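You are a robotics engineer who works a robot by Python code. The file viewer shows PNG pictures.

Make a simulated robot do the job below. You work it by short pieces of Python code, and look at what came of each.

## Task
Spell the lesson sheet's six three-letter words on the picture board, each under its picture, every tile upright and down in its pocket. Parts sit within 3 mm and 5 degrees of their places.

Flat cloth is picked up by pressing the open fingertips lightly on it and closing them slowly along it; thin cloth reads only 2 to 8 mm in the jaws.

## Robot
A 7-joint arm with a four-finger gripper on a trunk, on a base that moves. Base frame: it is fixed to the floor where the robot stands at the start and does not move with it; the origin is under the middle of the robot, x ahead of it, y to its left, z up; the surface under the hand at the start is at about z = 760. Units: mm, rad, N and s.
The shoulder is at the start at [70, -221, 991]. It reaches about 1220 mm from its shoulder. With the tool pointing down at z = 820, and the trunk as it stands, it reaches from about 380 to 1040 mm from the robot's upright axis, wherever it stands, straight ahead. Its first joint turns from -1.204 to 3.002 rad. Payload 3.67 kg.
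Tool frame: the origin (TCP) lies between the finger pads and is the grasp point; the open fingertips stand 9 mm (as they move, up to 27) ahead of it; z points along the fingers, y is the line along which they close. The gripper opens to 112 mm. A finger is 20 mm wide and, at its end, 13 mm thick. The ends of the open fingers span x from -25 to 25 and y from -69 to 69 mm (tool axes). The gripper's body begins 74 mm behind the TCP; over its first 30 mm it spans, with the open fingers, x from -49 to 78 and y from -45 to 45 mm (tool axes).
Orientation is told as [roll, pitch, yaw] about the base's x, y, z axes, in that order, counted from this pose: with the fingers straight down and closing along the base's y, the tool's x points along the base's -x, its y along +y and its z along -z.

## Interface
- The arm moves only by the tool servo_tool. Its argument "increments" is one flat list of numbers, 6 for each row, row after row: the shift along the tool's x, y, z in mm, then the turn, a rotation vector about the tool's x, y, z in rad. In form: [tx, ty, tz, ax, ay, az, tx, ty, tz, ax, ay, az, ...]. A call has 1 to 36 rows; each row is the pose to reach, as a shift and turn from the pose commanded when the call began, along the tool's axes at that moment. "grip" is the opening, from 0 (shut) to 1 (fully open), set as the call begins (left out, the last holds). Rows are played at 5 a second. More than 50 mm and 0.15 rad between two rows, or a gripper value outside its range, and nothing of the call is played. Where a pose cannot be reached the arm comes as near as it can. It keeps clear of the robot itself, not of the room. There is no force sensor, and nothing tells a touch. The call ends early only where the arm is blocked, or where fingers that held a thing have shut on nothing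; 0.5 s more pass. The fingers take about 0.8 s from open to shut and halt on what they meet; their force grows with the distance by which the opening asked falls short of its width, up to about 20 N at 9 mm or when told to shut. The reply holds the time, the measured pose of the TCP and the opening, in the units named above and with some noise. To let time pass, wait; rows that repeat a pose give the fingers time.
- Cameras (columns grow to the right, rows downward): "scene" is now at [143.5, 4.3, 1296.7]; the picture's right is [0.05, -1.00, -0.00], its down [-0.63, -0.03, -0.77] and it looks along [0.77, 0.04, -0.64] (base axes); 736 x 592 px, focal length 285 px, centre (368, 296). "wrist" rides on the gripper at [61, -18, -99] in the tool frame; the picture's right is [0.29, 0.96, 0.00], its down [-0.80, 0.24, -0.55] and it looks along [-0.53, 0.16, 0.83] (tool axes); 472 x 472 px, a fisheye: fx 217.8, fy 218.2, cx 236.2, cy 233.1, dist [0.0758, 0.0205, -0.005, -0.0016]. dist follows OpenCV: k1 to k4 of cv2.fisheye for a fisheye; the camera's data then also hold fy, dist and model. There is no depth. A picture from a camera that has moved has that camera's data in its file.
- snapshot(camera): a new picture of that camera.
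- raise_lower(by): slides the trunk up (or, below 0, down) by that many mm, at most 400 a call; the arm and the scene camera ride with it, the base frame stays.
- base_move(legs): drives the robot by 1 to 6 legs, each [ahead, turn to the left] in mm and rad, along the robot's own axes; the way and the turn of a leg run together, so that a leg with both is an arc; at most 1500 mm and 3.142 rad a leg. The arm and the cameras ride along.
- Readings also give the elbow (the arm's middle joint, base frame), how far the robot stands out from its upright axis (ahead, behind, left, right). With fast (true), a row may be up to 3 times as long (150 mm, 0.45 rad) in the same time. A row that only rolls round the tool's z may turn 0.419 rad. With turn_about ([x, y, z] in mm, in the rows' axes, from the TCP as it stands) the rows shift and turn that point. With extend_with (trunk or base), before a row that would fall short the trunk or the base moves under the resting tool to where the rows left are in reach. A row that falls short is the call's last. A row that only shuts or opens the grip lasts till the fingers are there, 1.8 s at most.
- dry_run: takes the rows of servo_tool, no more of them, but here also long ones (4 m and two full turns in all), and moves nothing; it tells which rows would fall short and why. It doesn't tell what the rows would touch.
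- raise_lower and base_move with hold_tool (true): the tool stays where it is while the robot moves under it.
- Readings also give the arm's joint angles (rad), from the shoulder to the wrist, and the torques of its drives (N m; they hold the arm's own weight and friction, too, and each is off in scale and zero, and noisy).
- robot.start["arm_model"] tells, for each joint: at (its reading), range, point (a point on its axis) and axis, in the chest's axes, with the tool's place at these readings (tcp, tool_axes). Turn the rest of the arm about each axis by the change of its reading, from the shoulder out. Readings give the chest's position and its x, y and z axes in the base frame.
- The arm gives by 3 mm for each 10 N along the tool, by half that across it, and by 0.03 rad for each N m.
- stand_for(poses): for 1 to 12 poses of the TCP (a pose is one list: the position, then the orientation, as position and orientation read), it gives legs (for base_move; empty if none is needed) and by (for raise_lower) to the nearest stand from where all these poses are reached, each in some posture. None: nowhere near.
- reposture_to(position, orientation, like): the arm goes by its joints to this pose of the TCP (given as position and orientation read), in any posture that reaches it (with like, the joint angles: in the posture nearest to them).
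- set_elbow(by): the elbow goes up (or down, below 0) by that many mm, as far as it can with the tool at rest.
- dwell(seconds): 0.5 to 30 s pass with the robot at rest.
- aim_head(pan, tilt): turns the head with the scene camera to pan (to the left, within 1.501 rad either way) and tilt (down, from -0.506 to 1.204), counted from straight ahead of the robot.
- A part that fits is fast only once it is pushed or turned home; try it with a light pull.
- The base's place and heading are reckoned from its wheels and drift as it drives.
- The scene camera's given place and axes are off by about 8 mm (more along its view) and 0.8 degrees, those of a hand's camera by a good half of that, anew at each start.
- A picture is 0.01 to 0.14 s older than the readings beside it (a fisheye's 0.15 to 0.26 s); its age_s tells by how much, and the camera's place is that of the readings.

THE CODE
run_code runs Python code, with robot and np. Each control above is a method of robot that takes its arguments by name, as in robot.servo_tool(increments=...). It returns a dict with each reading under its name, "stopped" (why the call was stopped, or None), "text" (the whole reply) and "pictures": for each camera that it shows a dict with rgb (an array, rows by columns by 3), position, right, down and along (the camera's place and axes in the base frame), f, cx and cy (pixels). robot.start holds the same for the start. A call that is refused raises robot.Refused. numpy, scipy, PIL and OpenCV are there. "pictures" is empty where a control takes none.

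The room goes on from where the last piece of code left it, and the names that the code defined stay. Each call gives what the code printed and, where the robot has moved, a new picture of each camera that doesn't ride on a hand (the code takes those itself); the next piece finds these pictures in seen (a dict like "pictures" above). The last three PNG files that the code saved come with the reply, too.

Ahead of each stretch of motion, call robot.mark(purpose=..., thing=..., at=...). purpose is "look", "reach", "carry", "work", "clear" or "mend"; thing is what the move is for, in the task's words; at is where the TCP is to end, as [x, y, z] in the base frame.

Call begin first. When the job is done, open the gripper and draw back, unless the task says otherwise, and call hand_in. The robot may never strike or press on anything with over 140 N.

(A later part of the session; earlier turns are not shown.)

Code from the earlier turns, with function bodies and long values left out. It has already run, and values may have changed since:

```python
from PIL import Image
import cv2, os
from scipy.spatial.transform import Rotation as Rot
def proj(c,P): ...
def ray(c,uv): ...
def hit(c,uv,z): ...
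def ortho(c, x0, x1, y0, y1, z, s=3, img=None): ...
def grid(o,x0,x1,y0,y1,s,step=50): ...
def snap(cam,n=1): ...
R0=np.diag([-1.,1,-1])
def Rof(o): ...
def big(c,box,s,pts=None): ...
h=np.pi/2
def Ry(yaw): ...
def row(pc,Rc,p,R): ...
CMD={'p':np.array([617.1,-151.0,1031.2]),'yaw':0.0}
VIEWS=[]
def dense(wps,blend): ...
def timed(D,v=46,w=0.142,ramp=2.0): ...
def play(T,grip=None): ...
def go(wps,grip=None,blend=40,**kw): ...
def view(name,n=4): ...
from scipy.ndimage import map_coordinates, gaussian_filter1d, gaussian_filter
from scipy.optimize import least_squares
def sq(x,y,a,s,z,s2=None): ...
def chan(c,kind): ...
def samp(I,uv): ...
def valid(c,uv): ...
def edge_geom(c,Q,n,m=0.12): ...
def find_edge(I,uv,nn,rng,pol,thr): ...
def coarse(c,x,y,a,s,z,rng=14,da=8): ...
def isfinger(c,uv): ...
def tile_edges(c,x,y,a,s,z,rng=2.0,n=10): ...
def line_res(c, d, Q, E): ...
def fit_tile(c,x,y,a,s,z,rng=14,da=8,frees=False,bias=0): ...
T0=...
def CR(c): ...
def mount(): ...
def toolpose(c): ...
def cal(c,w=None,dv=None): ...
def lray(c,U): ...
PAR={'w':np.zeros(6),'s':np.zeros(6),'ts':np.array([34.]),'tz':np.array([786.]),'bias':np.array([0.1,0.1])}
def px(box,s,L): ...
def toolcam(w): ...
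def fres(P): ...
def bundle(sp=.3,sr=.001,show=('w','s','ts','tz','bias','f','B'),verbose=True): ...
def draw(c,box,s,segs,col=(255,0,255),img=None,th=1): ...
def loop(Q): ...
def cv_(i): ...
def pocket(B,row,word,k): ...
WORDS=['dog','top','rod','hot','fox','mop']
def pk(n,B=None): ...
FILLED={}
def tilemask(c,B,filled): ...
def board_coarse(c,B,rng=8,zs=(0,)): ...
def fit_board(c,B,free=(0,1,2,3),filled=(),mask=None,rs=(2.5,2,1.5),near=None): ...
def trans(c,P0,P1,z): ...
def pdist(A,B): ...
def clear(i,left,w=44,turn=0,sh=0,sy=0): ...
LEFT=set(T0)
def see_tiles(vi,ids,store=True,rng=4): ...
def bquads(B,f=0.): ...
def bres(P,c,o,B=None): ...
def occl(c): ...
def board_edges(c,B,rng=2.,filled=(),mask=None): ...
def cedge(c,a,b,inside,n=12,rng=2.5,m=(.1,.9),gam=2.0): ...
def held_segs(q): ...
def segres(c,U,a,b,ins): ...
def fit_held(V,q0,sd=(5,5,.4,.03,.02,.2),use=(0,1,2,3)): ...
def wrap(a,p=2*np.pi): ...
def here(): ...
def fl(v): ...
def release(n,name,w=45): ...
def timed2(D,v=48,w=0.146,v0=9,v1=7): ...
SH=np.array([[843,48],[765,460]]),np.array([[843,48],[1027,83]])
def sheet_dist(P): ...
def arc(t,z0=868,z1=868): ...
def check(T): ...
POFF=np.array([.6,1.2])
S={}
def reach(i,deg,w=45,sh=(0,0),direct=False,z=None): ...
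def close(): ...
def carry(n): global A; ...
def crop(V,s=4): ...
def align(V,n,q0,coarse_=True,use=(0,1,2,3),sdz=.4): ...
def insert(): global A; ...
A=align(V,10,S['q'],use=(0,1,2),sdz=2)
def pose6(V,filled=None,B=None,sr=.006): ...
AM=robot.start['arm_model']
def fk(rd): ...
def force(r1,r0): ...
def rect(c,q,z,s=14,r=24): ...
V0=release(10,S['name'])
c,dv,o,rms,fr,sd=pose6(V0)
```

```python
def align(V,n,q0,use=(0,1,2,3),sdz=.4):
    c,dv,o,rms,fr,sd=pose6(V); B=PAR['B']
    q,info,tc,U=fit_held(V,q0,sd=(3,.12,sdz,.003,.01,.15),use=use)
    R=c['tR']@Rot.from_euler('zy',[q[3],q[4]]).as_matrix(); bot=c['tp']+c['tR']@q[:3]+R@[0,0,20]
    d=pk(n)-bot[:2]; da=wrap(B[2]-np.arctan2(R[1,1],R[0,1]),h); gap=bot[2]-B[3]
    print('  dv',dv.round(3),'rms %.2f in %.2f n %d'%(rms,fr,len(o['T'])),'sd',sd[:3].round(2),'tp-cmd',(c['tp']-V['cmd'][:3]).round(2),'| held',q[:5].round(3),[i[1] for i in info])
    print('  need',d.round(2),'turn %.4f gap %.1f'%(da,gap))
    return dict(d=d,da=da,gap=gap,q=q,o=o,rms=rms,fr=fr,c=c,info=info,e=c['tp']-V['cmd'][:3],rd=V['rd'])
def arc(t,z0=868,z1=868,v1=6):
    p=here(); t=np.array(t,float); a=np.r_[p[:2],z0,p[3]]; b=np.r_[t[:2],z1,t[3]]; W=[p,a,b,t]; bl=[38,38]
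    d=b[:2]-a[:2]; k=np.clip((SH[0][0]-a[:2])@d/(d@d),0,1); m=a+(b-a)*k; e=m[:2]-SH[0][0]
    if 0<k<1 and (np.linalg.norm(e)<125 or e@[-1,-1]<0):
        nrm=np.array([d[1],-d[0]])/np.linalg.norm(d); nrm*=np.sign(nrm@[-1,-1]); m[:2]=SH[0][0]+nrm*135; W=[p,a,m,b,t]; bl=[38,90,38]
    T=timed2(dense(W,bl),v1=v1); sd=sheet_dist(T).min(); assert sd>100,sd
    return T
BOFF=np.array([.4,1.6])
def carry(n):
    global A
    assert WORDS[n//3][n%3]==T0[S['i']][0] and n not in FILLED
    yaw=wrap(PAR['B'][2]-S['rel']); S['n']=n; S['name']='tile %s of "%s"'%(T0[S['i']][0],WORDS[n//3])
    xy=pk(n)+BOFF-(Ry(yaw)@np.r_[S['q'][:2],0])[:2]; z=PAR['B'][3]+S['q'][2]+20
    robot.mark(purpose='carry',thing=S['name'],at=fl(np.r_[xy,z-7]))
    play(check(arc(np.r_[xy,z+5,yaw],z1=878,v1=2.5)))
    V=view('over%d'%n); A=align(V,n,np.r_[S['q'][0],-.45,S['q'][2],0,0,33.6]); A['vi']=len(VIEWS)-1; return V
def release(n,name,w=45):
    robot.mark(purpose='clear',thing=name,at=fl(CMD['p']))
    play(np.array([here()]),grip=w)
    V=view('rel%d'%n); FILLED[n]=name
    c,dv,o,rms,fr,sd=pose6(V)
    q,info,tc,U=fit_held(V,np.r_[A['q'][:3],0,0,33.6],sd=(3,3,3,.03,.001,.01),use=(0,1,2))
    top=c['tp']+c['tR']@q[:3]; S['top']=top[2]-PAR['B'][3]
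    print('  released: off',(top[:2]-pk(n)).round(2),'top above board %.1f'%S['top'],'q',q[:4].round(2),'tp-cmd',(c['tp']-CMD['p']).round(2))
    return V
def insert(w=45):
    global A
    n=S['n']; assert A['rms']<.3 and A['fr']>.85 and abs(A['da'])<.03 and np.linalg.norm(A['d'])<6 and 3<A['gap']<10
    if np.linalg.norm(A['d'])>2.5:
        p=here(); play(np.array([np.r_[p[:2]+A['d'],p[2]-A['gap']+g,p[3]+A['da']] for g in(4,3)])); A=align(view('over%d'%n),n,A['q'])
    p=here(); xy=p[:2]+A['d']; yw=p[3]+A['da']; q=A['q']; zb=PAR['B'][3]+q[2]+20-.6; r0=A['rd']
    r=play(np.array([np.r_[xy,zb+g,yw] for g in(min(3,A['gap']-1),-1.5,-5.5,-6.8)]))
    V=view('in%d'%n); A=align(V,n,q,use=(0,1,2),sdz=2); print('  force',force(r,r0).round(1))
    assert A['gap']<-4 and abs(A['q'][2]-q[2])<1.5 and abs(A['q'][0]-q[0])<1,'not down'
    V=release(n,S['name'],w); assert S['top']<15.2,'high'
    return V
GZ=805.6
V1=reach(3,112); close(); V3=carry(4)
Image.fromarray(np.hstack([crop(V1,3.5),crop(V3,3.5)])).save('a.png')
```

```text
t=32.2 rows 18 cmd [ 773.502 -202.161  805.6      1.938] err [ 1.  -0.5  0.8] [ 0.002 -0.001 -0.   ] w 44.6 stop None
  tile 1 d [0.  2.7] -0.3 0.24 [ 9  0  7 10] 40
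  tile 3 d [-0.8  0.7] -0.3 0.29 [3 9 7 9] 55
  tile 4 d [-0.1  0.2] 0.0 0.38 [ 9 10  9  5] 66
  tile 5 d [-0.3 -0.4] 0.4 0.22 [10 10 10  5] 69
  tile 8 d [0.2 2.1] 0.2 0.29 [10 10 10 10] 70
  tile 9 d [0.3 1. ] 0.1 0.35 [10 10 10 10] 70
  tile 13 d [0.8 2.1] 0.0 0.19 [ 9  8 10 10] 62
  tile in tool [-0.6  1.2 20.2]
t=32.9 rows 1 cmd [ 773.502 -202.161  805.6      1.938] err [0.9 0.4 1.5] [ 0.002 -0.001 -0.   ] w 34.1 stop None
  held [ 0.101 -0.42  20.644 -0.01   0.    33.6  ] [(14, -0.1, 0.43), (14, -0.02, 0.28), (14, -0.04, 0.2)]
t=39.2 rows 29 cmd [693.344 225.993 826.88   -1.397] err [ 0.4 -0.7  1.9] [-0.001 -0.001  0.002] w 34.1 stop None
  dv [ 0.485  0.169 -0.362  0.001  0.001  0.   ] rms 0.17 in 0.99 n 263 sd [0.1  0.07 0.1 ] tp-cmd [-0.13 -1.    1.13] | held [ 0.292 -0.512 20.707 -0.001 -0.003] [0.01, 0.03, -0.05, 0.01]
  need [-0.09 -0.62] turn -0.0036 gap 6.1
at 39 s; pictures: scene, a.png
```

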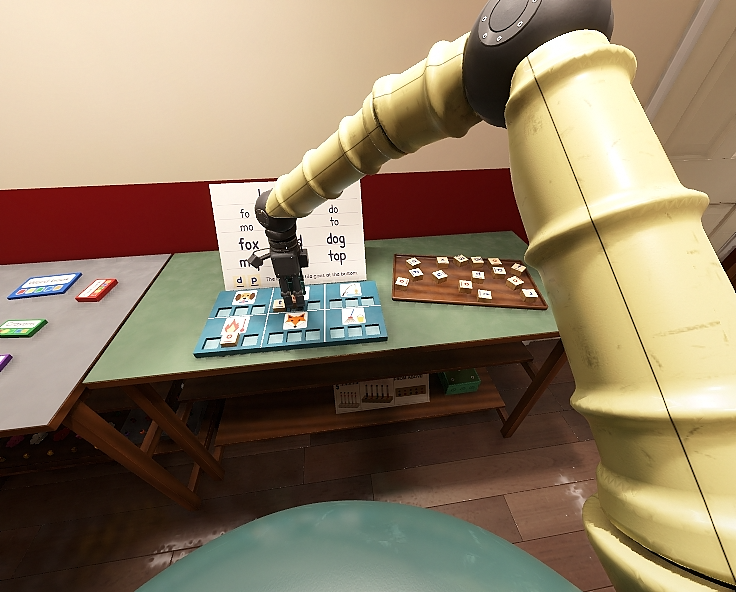

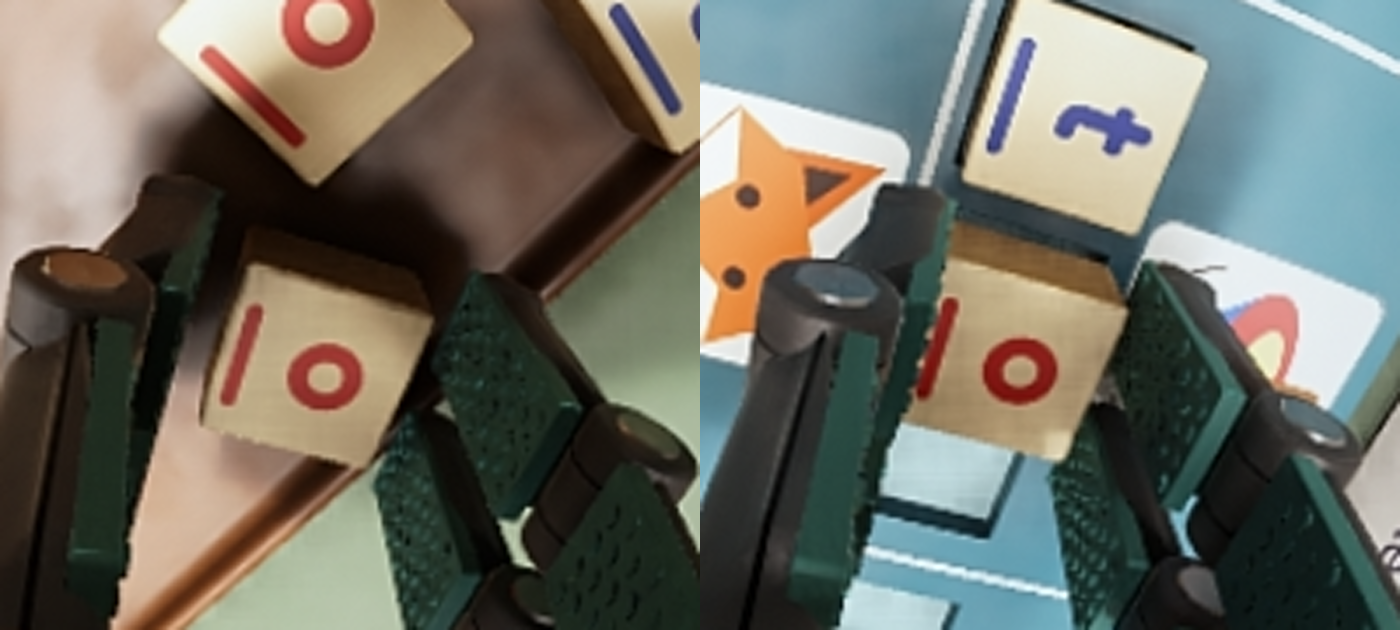

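```python
def tray_pose(V,ids):
    c=cal(V); F={}
    for i in ids:
        Q=sq(*PAR['t%d'%i],PAR['ts'][0],PAR['tz'][0])
        if valid(c,proj(c,Q)).sum()<3: continue
        f=fit_tile(c,*PAR['t%d'%i],PAR['ts'][0],PAR['tz'][0],4,2,frees=True,bias=PAR['bias'][0])
        if f is None or (f['cnt']>=6).sum()<3 or f['sc']<50 or f['rms']>.3: continue
        k=samp(occl(V),f['U'])<.1; F[i]=dict(U=f['U'][k],E=f['E'][k])
    def fun(x):
        c=cal(V,dv=x); return np.concatenate([line_res(c,ray(c,f['U']),sq(*PAR['t%d'%i],PAR['ts'][0],PAR['tz'][0]),f['E'])-PAR['bias'][0] for i,f in F.items()]+[(x-[0,0,0,0,.002,0])/[1,1,1,.002,.002,.003]*.6])
    s=least_squares(fun,np.zeros(6),loss='soft_l1',f_scale=.4,x_scale=[1,1,1,.005,.005,.005])
    return cal(V,dv=s.x),s.x,list(F),np.sqrt(np.mean(s.fun**2)),np.sqrt(np.diag(np.linalg.inv(s.jac.T@s.jac)))*.6
for V in VIEWS:
    if V['name'] in('t_grasp','t_closed','at6','closed6','at3','closed3'):
        c,dv,ids,rms,sd=tray_pose(V,LEFT); print(V['name'],ids,dv.round(3),rms.round(2),sd[:3].round(2),'tp-cmd',(c['tp']-V['cmd'][:3]).round(2),'ztool %.2f'%(c['tp'][2]-PAR['tz'][0]))
for V in VIEWS:
    if V['name'] in('t_closed','t_hover','t_low','closed6','over10','closed3','over4'):
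        use=(0,1,2) if 'closed' in V['name'] else (0,1,2,3)
        print(V['name'],fit_held(V,[0,-.45,19,0,0,33.6],sd=(3,.01,3,.003,.001,.01),use=use)[:2],fit_held(V,[0,-.45,19,0,0,33.6],sd=(3,3,3,.003,.001,.01),use=use)[0][:3])
Image.fromarray(np.hstack([big(VIEWS[5],(205,160,295,255),8),big(V3,(205,160,295,255),8)])).save('a.png')
```

```text
t_grasp [8, 9, 13] [ 0.517  0.056  0.33  -0.     0.002  0.   ] 0.12 [0.14 0.16 0.29] tp-cmd [-0.08 -1.82  0.49] ztool 18.51
t_closed [8, 9, 13] [ 0.036 -0.421  0.074  0.     0.002  0.   ] 0.12 [0.14 0.16 0.28] tp-cmd [-0.2  -1.75  0.66] ztool 18.69
at6 [4, 5, 10, 16, 17] [ 0.146 -0.136 -0.392 -0.     0.     0.   ] 0.17 [0.1  0.09 0.3 ] tp-cmd [-0.79 -1.94  0.08] ztool 17.91
closed6 [4, 5, 10, 16, 17] [ 0.731  0.797  0.307  0.001  0.001 -0.001] 0.18 [0.1  0.09 0.28] tp-cmd [-1.24 -1.11  0.34] ztool 18.17
at3 [4, 5, 8, 9, 13] [ 0.162 -0.02  -1.322 -0.001  0.001 -0.002] 0.16 [0.07 0.08 0.13] tp-cmd [ 0.09 -0.59  0.76] ztool 18.89
closed3 [4, 5, 8, 9, 13] [-1.184  0.231  0.527 -0.001  0.    -0.001] 0.17 [0.08 0.08 0.16] tp-cmd [-0.55 -0.48  2.18] ztool 20.31
t_closed (array([-1.4593, -0.4493, 19.564 ,  0.001 ,  0.0001, 33.5995]), [(14, -0.04, 0.51), (14, -0.15, 0.33), (14, 0.11, 0.2)]) [-1.9565 -0.0328 20.5635]
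t_hover (array([-0.9614, -0.4503, 18.77  ,  0.0008, -0.0001, 33.6002]), [(14, 0.05, 0.14), (13, -0.03, 0.24), (14, -0.06, 0.15), (14, 0.07, 0.19)]) [-0.8736 -0.5461 18.563 ]
t_low (array([-1.0472, -0.4503, 18.8989,  0.0004, -0.0001, 33.6002]), [(14, 0.01, 0.13), (14, 0.01, 0.25), (14, -0.03, 0.09), (14, 0.02, 0.16)]) [-0.9532 -0.5555 18.675 ]
closed6 (array([-0.1996, -0.4497, 18.4721,  0.0002,  0.0001, 33.5998]), [(14, -0.03, 0.16), (14, -0.07, 0.18), (14, 0.02, 0.17)]) [-0.3088 -0.3414 18.7037]
over10 (array([-0.134 , -0.4508, 18.5656, -0.0024, -0.0001, 33.6005]), [(14, 0.04, 0.24), (14, 0.19, 0.25), (14, -0.09, 0.43), (12, 0.06, 0.27)]) [ 0.1028 -0.7389 18.0106]
closed3 (array([-0.209 , -0.4493, 21.2485, -0.0019,  0.0002, 33.5994]), [(14, -0.33, 0.51), (14, -0.17, 0.3), (14, 0.08, 0.16)]) [-0.6182 -0.0973 22.0899]
over4 (array([ 0.2567, -0.4506, 20.7774, -0.001 , -0.0001, 33.6004]), [(14, 0.08, 0.16), (14, 0.1, 0.15), (14, -0.09, 0.12), (14, -0.01, 0.19)]) [ 0.4178 -0.6427 20.3867]
at 39 s; pictures: a.png
```

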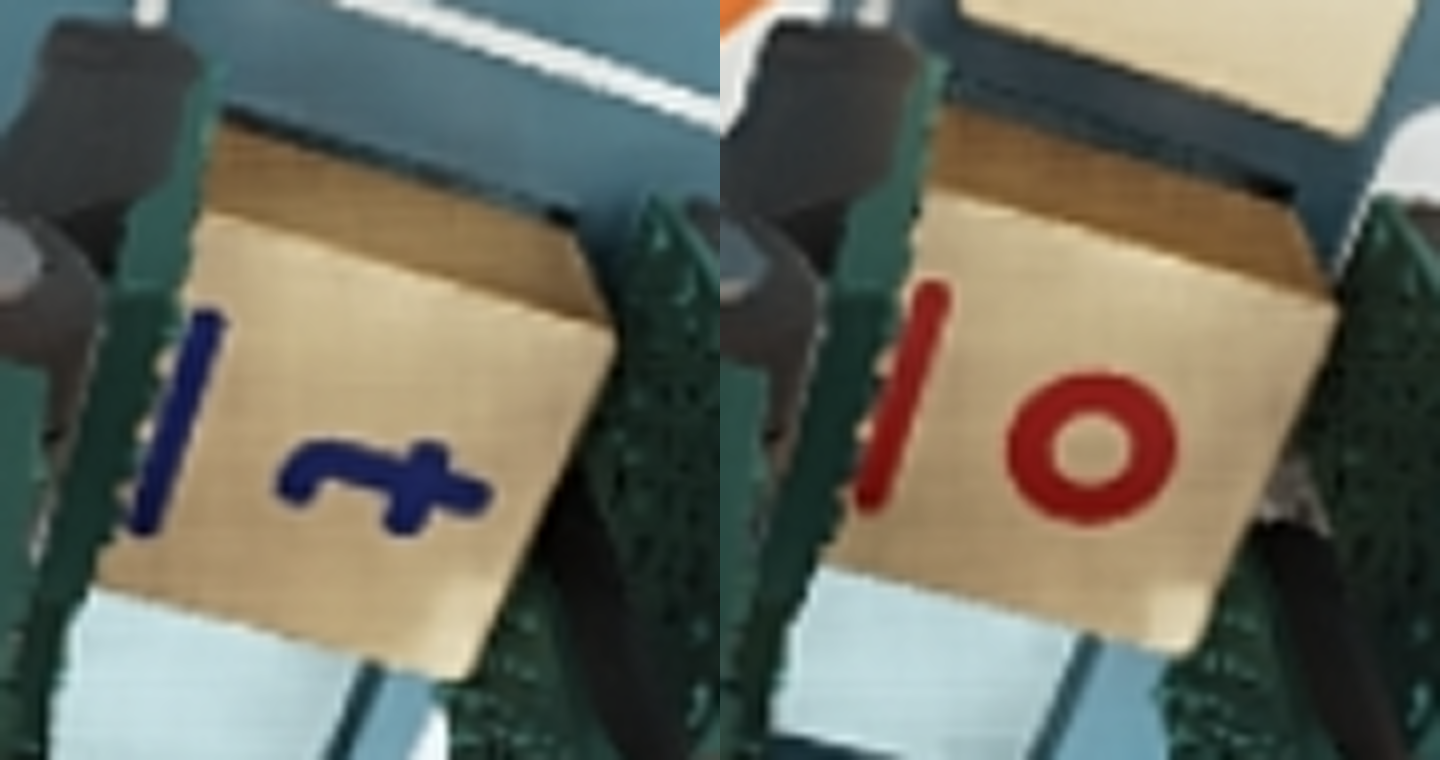

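```python
GZ=804.4
def reach(i,deg,w=45,sh=(0,0),direct=False,z=None):
    x,y,a=PAR['t%d'%i]; yaw=np.radians(deg)+wrap(a-np.radians(deg),h)
    xy=np.array([x,y])+POFF+(Ry(yaw)@np.r_[sh,0])[:2]; t=np.r_[xy,GZ if z is None else z,yaw]; S.update(i=i,rel=a-yaw,name='tile '+T0[i][0])
    robot.mark(purpose='reach',thing=S['name'],at=fl(np.r_[xy,GZ]))
    T=timed2(dense([here(),np.r_[xy,min(838,CMD['p'][2]-5),yaw],t],5)) if direct else arc(t,z1=868 if z is None else max(868,z+1))
    play(check(T),grip=w)
    V=view('at%d'%i); c=cal(V); S['pred']=c['tR'].T@(np.r_[x,y,PAR['tz']]-c['tp'])
    if z is None:
        q,info,_,_=fit_held(V,np.r_[S['pred'],0,0,33.3],sd=(2,2,.8,.02,.002,.15),use=(0,1,2)); print('  tile in tool',S['pred'].round(1),'seen',q[:4].round(2)); S['pred']=q[:3]
    return V
def close():
    assert np.abs(S['pred'][1])<4 and np.abs(S['pred'][0])<7.5 and 15<S['pred'][2]<21.5
    r=play(np.array([here()]),grip=26); assert 32<r['width']<36.5
    V=view('closed%d'%S['i']); LEFT.discard(S['i'])
    q,info,_,_=fit_held(V,np.r_[S['pred'][0],-.45,S['pred'][2],0,0,33.3],sd=(3,.2,1,.004,.002,.15),use=(0,1,2)); q[5]=33.6; S['q']=q; print('  held',q[:3].round(2)); return V
def show(*Vs,s=2.6): Image.fromarray(np.hstack([crop(V,s) for V in Vs])).save('a.png')
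V0=insert()
print('clear',clear(4,LEFT,45,h),clear(4,LEFT,45,h,sh=2),clear(4,LEFT,45,h,sh=-2))
show(V0)
```

```text
t=40.1 rows 4 cmd [693.253 225.374 814.543  -1.401] err [-0.3  0.8  0.8] [-0.002 -0.001  0.004] w 34.1 stop None
  dv [ 1.186 -0.948  2.13   0.001  0.003 -0.001] rms 0.19 in 1.00 n 250 sd [0.09 0.06 0.1 ] tp-cmd [ 0.32 -1.42  2.89] | held [ 0.215 -0.52  20.762 -0.001 -0.003] [-0.01, 0.03, 0.03]
  need [-0.4   0.52] turn -0.0030 gap -4.6
  force [ 0.1 -0.1 -0.4]
t=40.7 rows 1 cmd [693.253 225.374 814.543  -1.401] err [-0.2  0.6  0.8] [ 0.    -0.001 -0.003] w 44.3 stop None
  released: off [-1.48  0.79] top above board 15.7 q [ 1.14 -1.55 18.63 -0.01] tp-cmd [-0.46 -0.97  1.02]
Traceback (most recent call last):
  File "code29", line 19, in <module>
    V0=insert()
  File "code27", line 44, in insert
    V=release(n,S['name'],w); assert S['top']<15.2,'high'
                                     ^^^^^^^^^^^^^
AssertionError: high
at 41 s; pictures: scene
```

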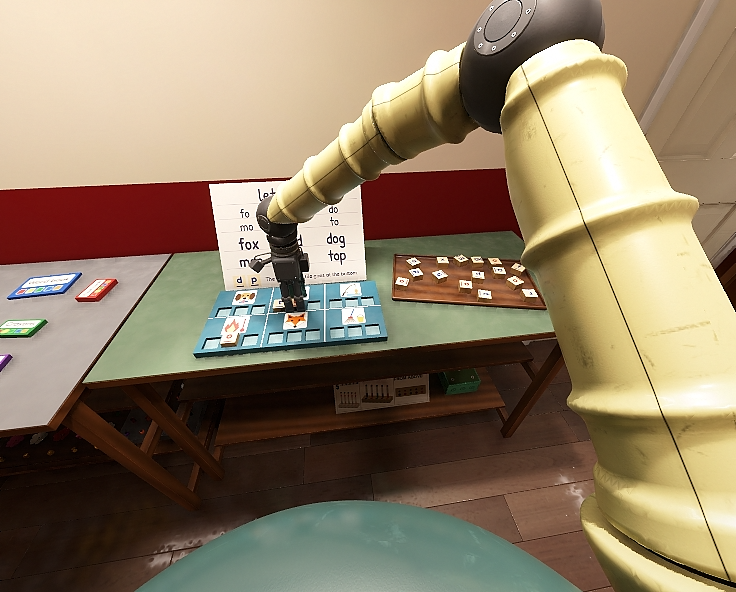

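```python
V=VIEWS[-1]; c,dv,o,rms,fr,sd=pose6(V)
def seated(c,n,z0=13.4,s=33.6,dbg=False):
    B=PAR['B']; q=np.r_[pk(n),B[2],B[3]+z0]; q0=q.copy()
    for rr in(2.5,1.25):
        Q=sq(*q[:3],s,q[3]); U=[cedge(c,Q[e],Q[(e+1)%4],Q.mean(0),14,rr) for e in range(4)]
        def f(q):
            Q=sq(*q[:3],s,q[3]); return np.concatenate([segres(c,U[e],Q[e],Q[(e+1)%4],Q.mean(0))/.8 for e in range(4)]+[(q-q0)/[.3,.3,.03,30]])
        r=least_squares(f,q,loss='soft_l1',f_scale=1.); q=r.x
    return q-np.r_[q0[:3],B[3]],np.sqrt(np.mean(r.fun**2))*.8,U
for n in(3,4): print(n,seated(c,n)[:2])
box=(195,95,315,260)
Image.fromarray(draw(c,box,7,loop(sq(*pk(4),PAR['B'][2],33.6,PAR['B'][3]+13.4))+loop(sq(*pk(3),PAR['B'][2],33.6,PAR['B'][3]+13.4)))).save('a.png')
```

```text
3 (array([ 0.5554, -0.1801, -0.0018, 12.4472]), np.float64(0.2532042939845835))
4 (array([ 0.0226, -0.2108,  0.0054, 12.795 ]), np.float64(0.6041229406616315))
at 41 s; pictures: a.png
```

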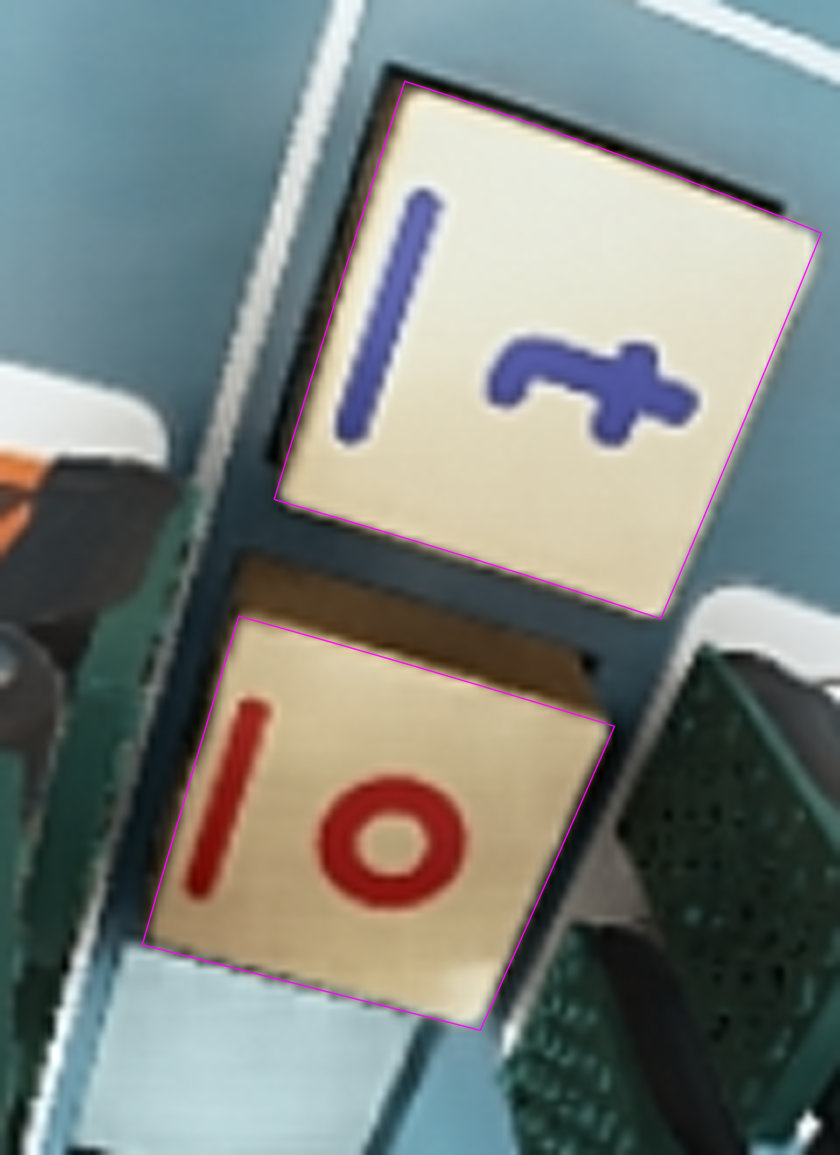

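```python
def release(n,name,w=45):
    robot.mark(purpose='clear',thing=name,at=fl(CMD['p']))
    play(np.array([here()]),grip=w)
    V=view('rel%d'%n); FILLED[n]=name
    c,dv,o,rms,fr,sd=pose6(V); q,e,_=seated(c,n); S['top']=q[3]
    print('  released: off',q[:3].round(2),'top above board %.1f rms %.2f'%(q[3],e),'tp-cmd',(c['tp']-CMD['p']).round(2))
    return V
cl=clear(4,LEFT,45,h); print(cl,clear(4,LEFT,45,h,sh=2),clear(4,LEFT,45,h,sh=-2))
assert min(list(cl.values())+[9])>2.5
V1=reach(4,-97,w=44,sh=(1.5,0)); close(); V3=carry(13); show(V1,V3)
```

```text
{10: np.float64(3.6)} {10: np.float64(3.7)} {5: np.float64(5.3), 10: np.float64(3.5)}
t=44.4 rows 16 cmd [ 809.229 -244.854  804.4     -1.69 ] err [-0.3 -1.9  1.6] [-0.002 -0.003  0.003] w 44.3 stop None
  tile in tool [-1.8  0.3 18.5] seen [-6.85  3.44 26.11  0.  ]
Traceback (most recent call last):
  File "code31", line 11, in <module>
    V1=reach(4,-97,w=44,sh=(1.5,0)); close(); V3=carry(13); show(V1,V3)
                                     ~~~~~^^
  File "code29", line 14, in close
    assert np.abs(S['pred'][1])<4 and np.abs(S['pred'][0])<7.5 and 15<S['pred'][2]<21.5
           ^^^^^^^^^^^^^^^^^^^^^^^^^^^^^^^^^^^^^^^^^^^^^^^^^^^^^^^^^^^^^^^^^^^^^^^^^^^^
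AssertionError
at 44 s; pictures: scene
```

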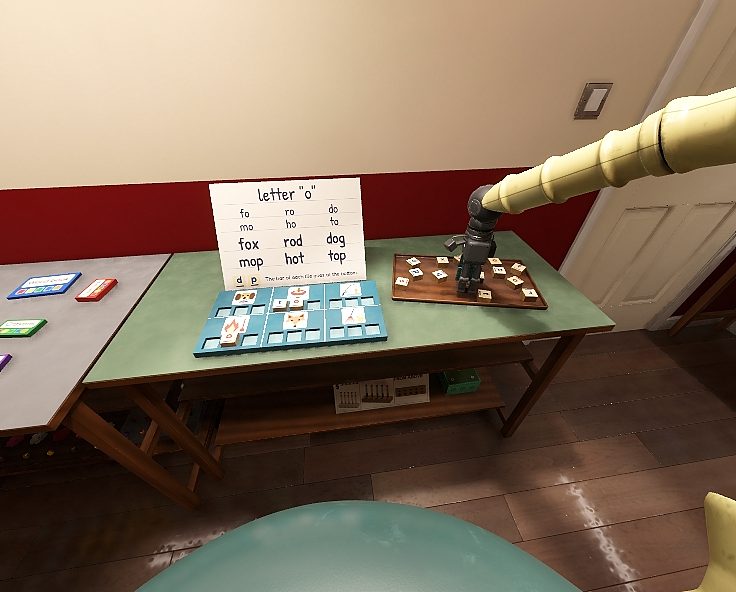

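```python
V=VIEWS[-1]; c,dv,ids,rms,sd=tray_pose(V,LEFT); print(ids,dv,rms,c['tp']-CMD['p'])
Image.fromarray(draw(c,(150,100,400,330),5,sum([loop(sq(*PAR['t%d'%i],33.3,PAR['tz'][0])) for i in(4,5,10,9)],[]))).save('a.png')
```

```text
[4, 9, 14, 15] [-0.1858 -0.4574 -0.3968 -0.0001  0.0012 -0.0014] 0.14990483050454612 [-1.0315 -1.2024  1.1866]
at 44 s; pictures: a.png
```

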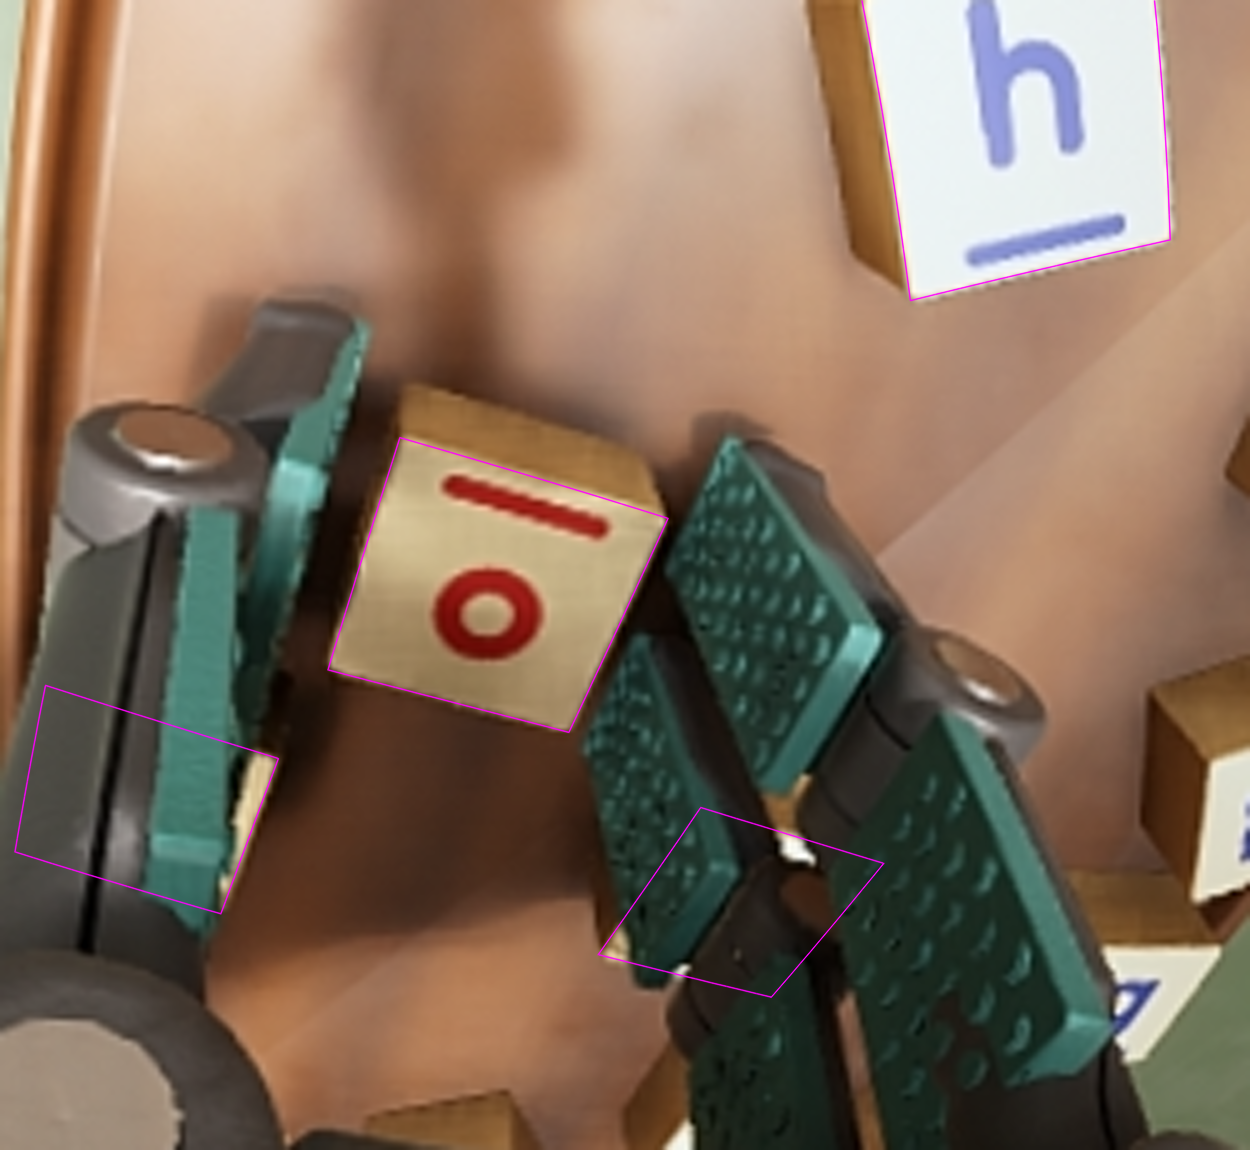

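```python
def cedge(c,a,b,inside,n=12,rng=2.5,m=(.1,.9),gam=2.0,pol=0):
    t=np.linspace(*m,n); P=a+(b-a)*t[:,None]; uv=proj(c,P); d=proj(c,P+(b-a)*.01)-uv; d/=np.linalg.norm(d,axis=1,keepdims=True)
    nn=np.stack([d[:,1],-d[:,0]],1); nn*=np.sign(((uv-proj(c,inside))*nn).sum(1))[:,None]
    ts_=np.arange(-rng-1.5,rng+1.51,.25); F=(c['rgb']/255.)**gam
    pr=np.stack([samp(F[...,k],uv[:,None]+nn[:,None]*ts_[None,:,None]) for k in range(3)],-1)
    G=gaussian_filter1d(pr,2.4,axis=1,order=1,mode='nearest'); g=np.linalg.norm(G,axis=-1)*4
    if pol: g=g*(G.sum(-1)*pol>0)
    k=g[:,6:-6].argmax(1)+6; i=np.arange(n); A,B_,C_=g[i,k-1],g[i,k],g[i,k+1]
    off=ts_[k]+.25*np.clip(.5*(A-C_)/np.minimum(A-2*B_+C_,-1e-9),-1,1); ok=(B_>.02)&(B_>=A)&(B_>=C_)
    return (uv+nn*off[:,None])[ok]
def fit_held(V,q0,sd=(5,5,.4,.03,.02,.2),use=(0,1,2,3)):
    c=toolcam(PAR['w']); c['rgb']=V['rgb']; q=np.array(q0,float)
    for rr in(3,2,1.25):
        S_=held_segs(q); U={j:cedge(c,*S_[j][:3],n=14 if j<4 else 6,rng=min(rr,2) if j==3 else rr,m=S_[j][3],pol=-1 if j in(0,2) else 0) for j in use}
        def f(q):
            S_=held_segs(q); r=np.concatenate([segres(c,U[j],*S_[j][:3])/.5 for j in use]); r=np.sign(r)*np.sqrt(2*(np.sqrt(1+r*r)-1)); return np.r_[r,(q-q0)/sd]
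        q=least_squares(f,q).x
    S_=held_segs(q); info=[(len(U[j]),float(np.median(segres(c,U[j],*S_[j][:3])).round(2)),float(segres(c,U[j],*S_[j][:3]).std().round(2))) for j in use]
    return q,info,c,U
S['pred']=c['tR'].T@(np.r_[PAR['t4'][:2],PAR['tz']]-c['tp']); print(S['pred'],fit_held(V,np.r_[S['pred'],0,0,33.3],sd=(2,2,.8,.02,.002,.15),use=(0,1,2))[:2])
close(); V3=carry(13); show(V3,s=4)
```

```text
[-1.3428  0.5012 18.1182] (array([-1.0442,  0.3364, 17.9296,  0.0014, -0.0001, 33.327 ]), [(14, 0.03, 0.36), (14, 0.05, 0.16), (14, -0.02, 0.1)])
t=44.9 rows 1 cmd [ 809.229 -244.854  804.4     -1.69 ] err [-0.1 -2.2  1.5] [-0.002 -0.003  0.003] w 34.5 stop None
  held [-1.55 -0.51 18.34]
t=49.3 rows 20 cmd [584.83  207.615 824.576   0.173] err [ 1.1  0.5 -0.1] [-0.001  0.002  0.006] w 34.5 stop None
  dv [-0.746  0.324  1.605 -0.001  0.    -0.011] rms 0.18 in 1.00 n 326 sd [0.07 0.09 0.07] tp-cmd [-0.84  0.4   2.37] | held [-1.899 -0.63  19.058  0.001  0.002] [-0.02, 0.0, -0.12, 0.01]
  need [ 0.18 -1.91] turn 0.0061 gap 6.7
at 49 s; pictures: scene, a.png
```

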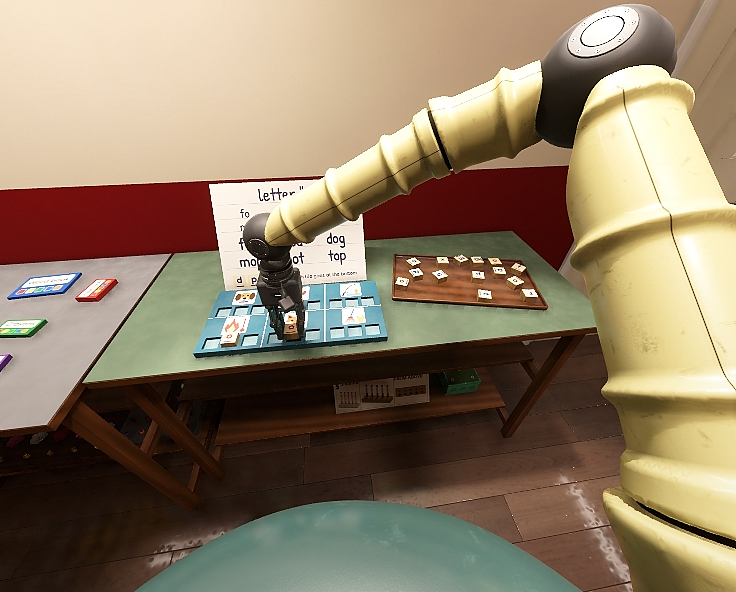

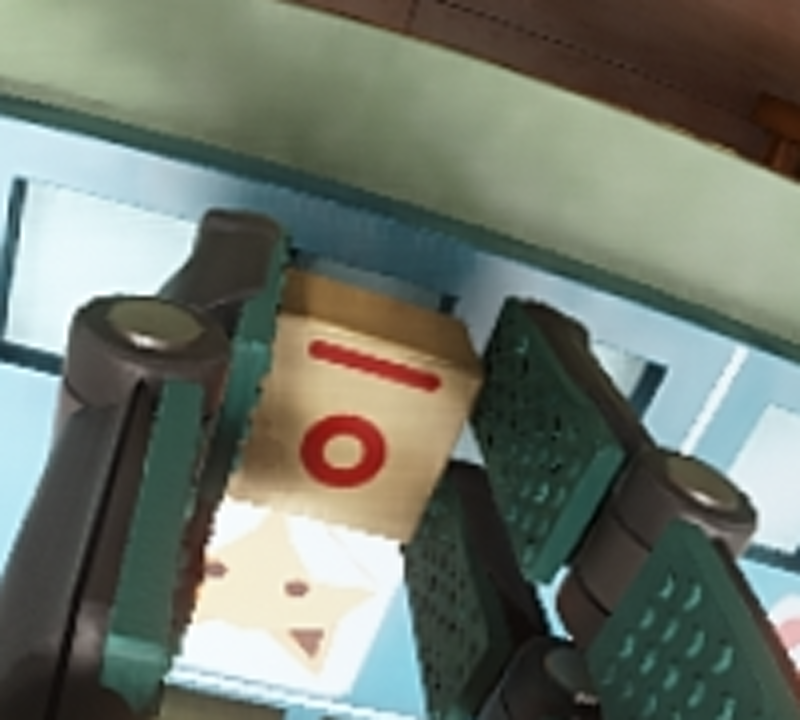

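```python
def carry(n):
    global A
    assert WORDS[n//3][n%3]==T0[S['i']][0] and n not in FILLED
    yaw=wrap(PAR['B'][2]-S['rel']); S['n']=n; S['name']='tile %s of "%s"'%(T0[S['i']][0],WORDS[n//3])
    xy=pk(n)+BOFF-(Ry(yaw)@np.r_[S['q'][:2],0])[:2]; z=PAR['B'][3]+S['q'][2]+20
    robot.mark(purpose='carry',thing=S['name'],at=fl(np.r_[xy,z-7]))
    T=arc(np.r_[xy,z+9,yaw],z1=880,v1=7); T=np.vstack([T]+[np.r_[xy,z+g,yaw] for g in(5,3.7)])
    play(check(T))
    V=view('over%d'%n); A=align(V,n,np.r_[S['q'][0],-.45,S['q'][2],0,0,33.6]); return V
def insert(w=45):
    global A
    n=S['n']; assert A['rms']<.3 and A['fr']>.85 and abs(A['da'])<.03 and np.linalg.norm(A['d'])<6 and 2<A['gap']<10
    if np.linalg.norm(A['d'])>1.6:
        p=here(); zb=PAR['B'][3]+A['q'][2]+19.2; d=A['d']+.35*(A['e'][:2]+BOFF)
        play(np.array([np.r_[p[:2]+d,zb+g,p[3]+A['da']/2] for g in(3.2,2.6)])); A=align(view('over%d'%n),n,A['q']); assert np.linalg.norm(A['d'])<1.6
    p=here(); xy=p[:2]+A['d']+.25*(A['e'][:2]+BOFF); yw=p[3]+A['da']*.6; q=A['q']; zb=PAR['B'][3]+q[2]+19.2; r0=A['rd']
    r=play(np.array([np.r_[xy,zb+g,yw] for g in(min(2,p[2]-zb-1.2),-2,-5.8,-7)]))
    V=view('in%d'%n); A=align(V,n,q,use=(0,1,2),sdz=2); print('  force',force(r,r0).round(1))
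    assert A['gap']<-3.8 and abs(A['q'][2]-q[2])<1.5 and abs(A['q'][0]-q[0])<1,'not down'
    V=release(n,S['name'],w); assert S['top']<14.5,'high'
    return V
BOFF=np.array([.4,1.2])
V0=insert(); show(V0,s=4)
for i in sorted(LEFT): print(i,T0[i][0],PAR['t%d'%i][:2].round(1),np.degrees(PAR['t%d'%i][2]).round(1),{k:float(v) for k,v in clear(i,LEFT).items()})
```

```text
t=50.3 rows 2 cmd [584.855 206.268 822.094   0.176] err [ 0.  -0.8  1.3] [-0.001  0.002  0.001] w 34.5 stop None
  dv [-0.256  0.753  0.574 -0.001  0.    -0.002] rms 0.17 in 0.99 n 321 sd [0.07 0.09 0.07] tp-cmd [-0.65 -0.82  2.48] | held [-1.944 -0.664 19.06   0.001  0.004] [0.02, 0.01, -0.07, 0.09]
  need [-0.01  0.68] turn -0.0018 gap 4.3
t=51.5 rows 4 cmd [584.783 207.045 812.496   0.175] err [ 0.9 -0.6  0.2] [-0.001  0.003  0.002] w 34.1 stop None
  dv [-1.597  0.416  1.914  0.001  0.001  0.   ] rms 0.16 in 1.00 n 306 sd [0.07 0.09 0.07] tp-cmd [-0.67 -1.47  3.81] | held [-1.878 -0.688 18.823  0.002  0.001] [0.03, -0.01, -0.07]
  need [0.05 0.58] turn -0.0010 gap -3.8
  force [ 0.4 -0.5 -0.6]
Traceback (most recent call last):
  File "code34", line 24, in <module>
    V0=insert(); show(V0,s=4)
  File "code34", line 20, in insert
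    assert A['gap']<-3.8 and abs(A['q'][2]-q[2])<1.5 and abs(A['q'][0]-q[0])<1,'not down'
           ^^^^^^^^^^^^^^^^^^^^^^^^^^^^^^^^^^^^^^^^^^^^^^^^^^^^^^^^^^^^^^^^^^^
AssertionError: not down
at 51 s; pictures: scene
```

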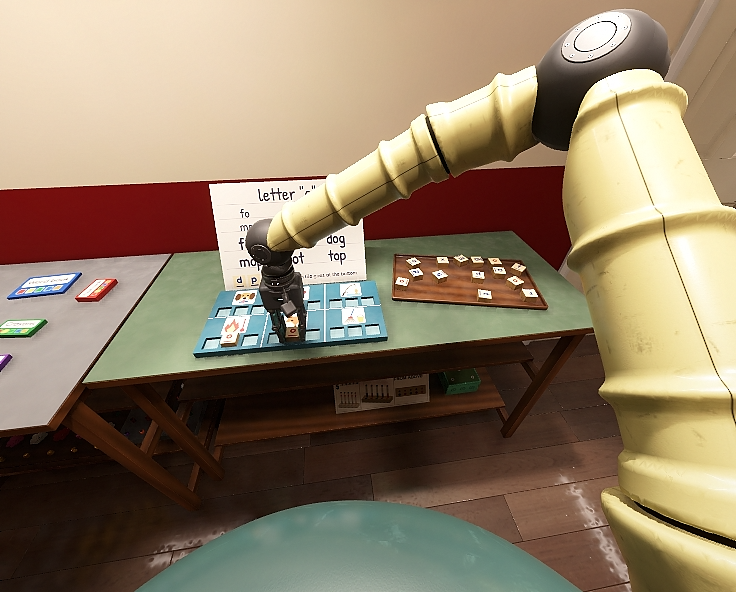

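```python
def insert(w=45):
    global A
    n=S['n']; assert A['rms']<.3 and A['fr']>.85 and abs(A['da'])<.03 and np.linalg.norm(A['d'])<6 and 2<A['gap']<10
    if np.linalg.norm(A['d'])>2.0:
        p=here(); zb=PAR['B'][3]+A['q'][2]+19.2; d=A['d']+.35*(A['e'][:2]+BOFF)
        play(np.array([np.r_[p[:2]+d,zb+g,p[3]+A['da']/2] for g in(3.2,2.6)])); A=align(view('over%d'%n),n,A['q']); assert np.linalg.norm(A['d'])<1.6
    p=here(); xy=p[:2]+A['d']+.45*(A['e'][:2]+BOFF); yw=p[3]+A['da']*.5; q=A['q']; zb=PAR['B'][3]+q[2]+19.; r0=A['rd']
    r=play(np.array([np.r_[xy,zb+g,yw] for g in(min(1.5,p[2]-zb-1.2),-3,-6.5,-7.3)]))
    V=view('in%d'%n); A=align(V,n,q,use=(0,1,2),sdz=2); F=force(r,r0); print('  force',F.round(1))
    assert A['gap']<-3.3 and abs(A['q'][2]-q[2])<1.5 and abs(A['q'][0]-q[0])<1,'not down'
    V=release(n,S['name'],w); assert S['top']<14.5,'high'
    return V
V0=release(13,S['name']); show(V0,s=4)
for i in sorted(LEFT): print(i,T0[i][0],PAR['t%d'%i][:2].round(1),np.degrees(PAR['t%d'%i][2]).round(1),{k:float(v) for k,v in clear(i,LEFT).items()})
```

```text
t=52.0 rows 1 cmd [584.783 207.045 812.496   0.175] err [ 0.8 -0.4  1.6] [-0.001  0.002  0.002] w 44.0 stop None
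  released: off [ 0.6   0.62 -0.01] top above board 11.9 rms 0.58 tp-cmd [-0.3  -1.18  3.17]
1 o [810.7 -63. ] 75.0 {}
5 t [ 765.6 -291.2] -100.5 {}
7 r [ 777.8 -420.2] 178.8 {11: -0.1}
8 p [ 860.2 -106.6] -66.7 {1: 1.0}
9 h [ 853.6 -178.5] 118.2 {}
10 d [ 858.4 -295.1] -10.6 {}
11 o [ 834.8 -399. ] 120.4 {}
12 ? [ 885.6 -365.9] -94.3 {11: 3.3}
13 d [ 920.3 -102.1] -55.1 {}
14 x [ 934.  -198.3] 2.1 {}
15 m [ 948.7 -260. ] -149.3 {16: -3.6}
16 g [ 944.2 -311.2] 95.8 {15: -7.0, 17: 2.6}
17 o [ 938.  -366.9] 5.6 {12: -2.7}
18 ? [ 906.2 -432.6] -40.4 {}
at 52 s; pictures: scene, a.png
```

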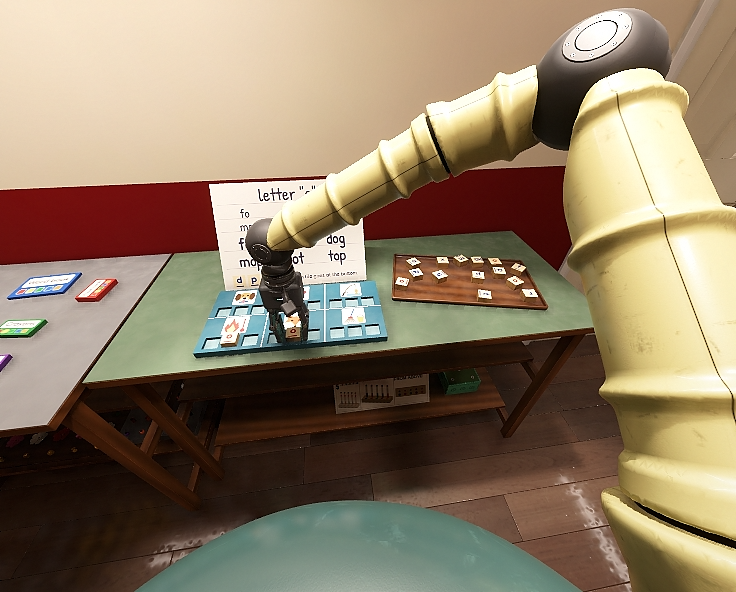

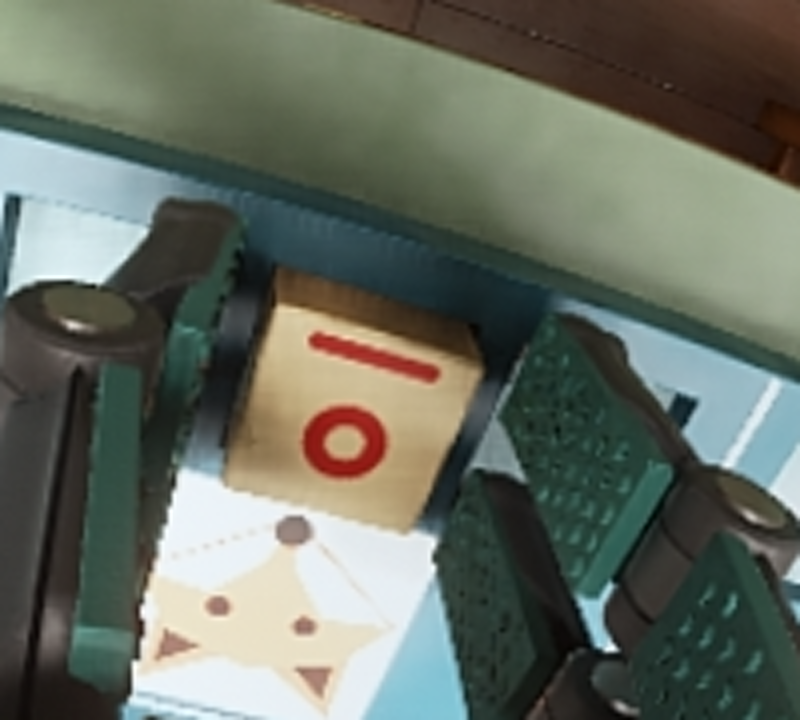

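```python
def insert(w=45):
    global A
    n=S['n']; assert A['rms']<.3 and A['fr']>.85 and abs(A['da'])<.03 and np.linalg.norm(A['d'])<6 and 2<A['gap']<10
    if np.linalg.norm(A['d'])>2.0:
        p=here(); zb=PAR['B'][3]+A['q'][2]+19.2; d=A['d']+.35*(A['e'][:2]+BOFF)
        play(np.array([np.r_[p[:2]+d,zb+g,p[3]+A['da']/2] for g in(3.2,2.6)])); A=align(view('over%d'%n),n,A['q']); assert np.linalg.norm(A['d'])<1.6
    p=here(); xy=p[:2]+A['d']+.4*(A['e'][:2]+BOFF); yw=p[3]+A['da']*.5; q=A['q']; zb=PAR['B'][3]+q[2]+20-np.clip(A['e'][2]-.4,.3,2.2); r0=A['rd']
    r=play(np.array([np.r_[xy,zb+g,yw] for g in(min(1.5,p[2]-zb-1.2),-3,-6.5,-7.3)]))
    V=view('in%d'%n); A=align(V,n,q,use=(0,1,2),sdz=2); F=force(r,r0); print('  force',F.round(1))
    assert A['gap']<-3.3 and abs(A['q'][2]-q[2])<1.5 and abs(A['q'][0]-q[0])<1,'not down'
    V=release(n,S['name'],w); assert S['top']<14.5,'high'
    return V
def precheck(i,deg,n):
    x,y,a=PAR['t%d'%i]; y0=np.radians(deg)+wrap(a-np.radians(deg),h); y1=wrap(PAR['B'][2]-a+y0); q=pk(n); p=here()
    W=[np.r_[p[:2],868,p[3]],np.r_[x,y,868,y0],np.r_[x,y,804,y0],np.r_[x,y,868,y0],np.r_[q,878,y1],np.r_[q,810,y1]]
    T=[W[0]]+[a_+(b_-a_)*t for a_,b_ in zip(W[:-1],W[1:]) for t in(.33,.66,1)]; check(np.array(T)); print('pick %.0f place %.0f'%(np.degrees(y0),np.degrees(y1)))
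def one(i,deg,n,w=45,sh=(0,0),wr=45):
    precheck(i,deg,n); V1=reach(i,deg,w,sh); close(); V3=carry(n); V0=insert(wr); return [V1,V3,V0]
show(*one(9,28,9)); print(CMD['r']['joint angles'])
```

```text
pick 28 place -80
t=55.7 rows 16 cmd [ 854.209 -177.267  804.4      0.492] err [1.1 0.4 1.1] [-0.001 -0.001 -0.004] w 44.0 stop None
  tile in tool [ 0.6 -0.5 17.9] seen [ 0.94 -1.38 18.23 -0.01]
t=56.2 rows 1 cmd [ 854.209 -177.267  804.4      0.492] err [-1.1  0.7  1.4] [0.002 0.001 0.003] w 33.9 stop None
  held [ 0.91 -0.76 18.8 ]
t=61.2 rows 21 cmd [554.243 395.324 823.733  -1.397] err [ 0.2 -1.   1.3] [-0.004  0.002  0.003] w 33.9 stop None
  dv [ 0.464  1.124  1.877 -0.     0.006 -0.001] rms 0.10 in 1.00 n 43 sd [0.96 0.61 1.56] tp-cmd [-0.16 -1.02  3.3 ] | held [ 0.609 -0.587 19.203  0.    -0.007] [0.03, 0.04, -0.14, 0.03]
  need [-0.13  0.18] turn 0.0017 gap 6.6
t=62.2 rows 4 cmd [554.207 395.578 810.939  -1.397] err [-0.5  0.2  2.4] [-0.004  0.002  0.001] w 33.9 stop None
  dv [-0.046  0.577  0.751 -0.     0.006 -0.   ] rms 0.09 in 1.00 n 44 sd [0.98 0.54 1.38] tp-cmd [-0.36 -0.68  3.75] | held [ 0.559 -0.605 19.323  0.001 -0.01 ] [-0.0, 0.01, 0.01]
  need [ 0.09 -0.26] turn 0.0026 gap -5.9
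  force [-0.   0.1  2.2]
t=62.9 rows 1 cmd [554.207 395.578 810.939  -1.397] err [ 0.1 -1.6 -0.4] [ 0.001  0.003 -0.   ] w 44.2 stop None
  released: off [0.21 0.22 0.  ] top above board 13.6 rms 0.39 tp-cmd [-1.81 -0.73  3.85]
[2.21, -0.337, 1.052, 1.492, -0.778, -1.019, 2.822]
at 63 s; pictures: scene, a.png
```

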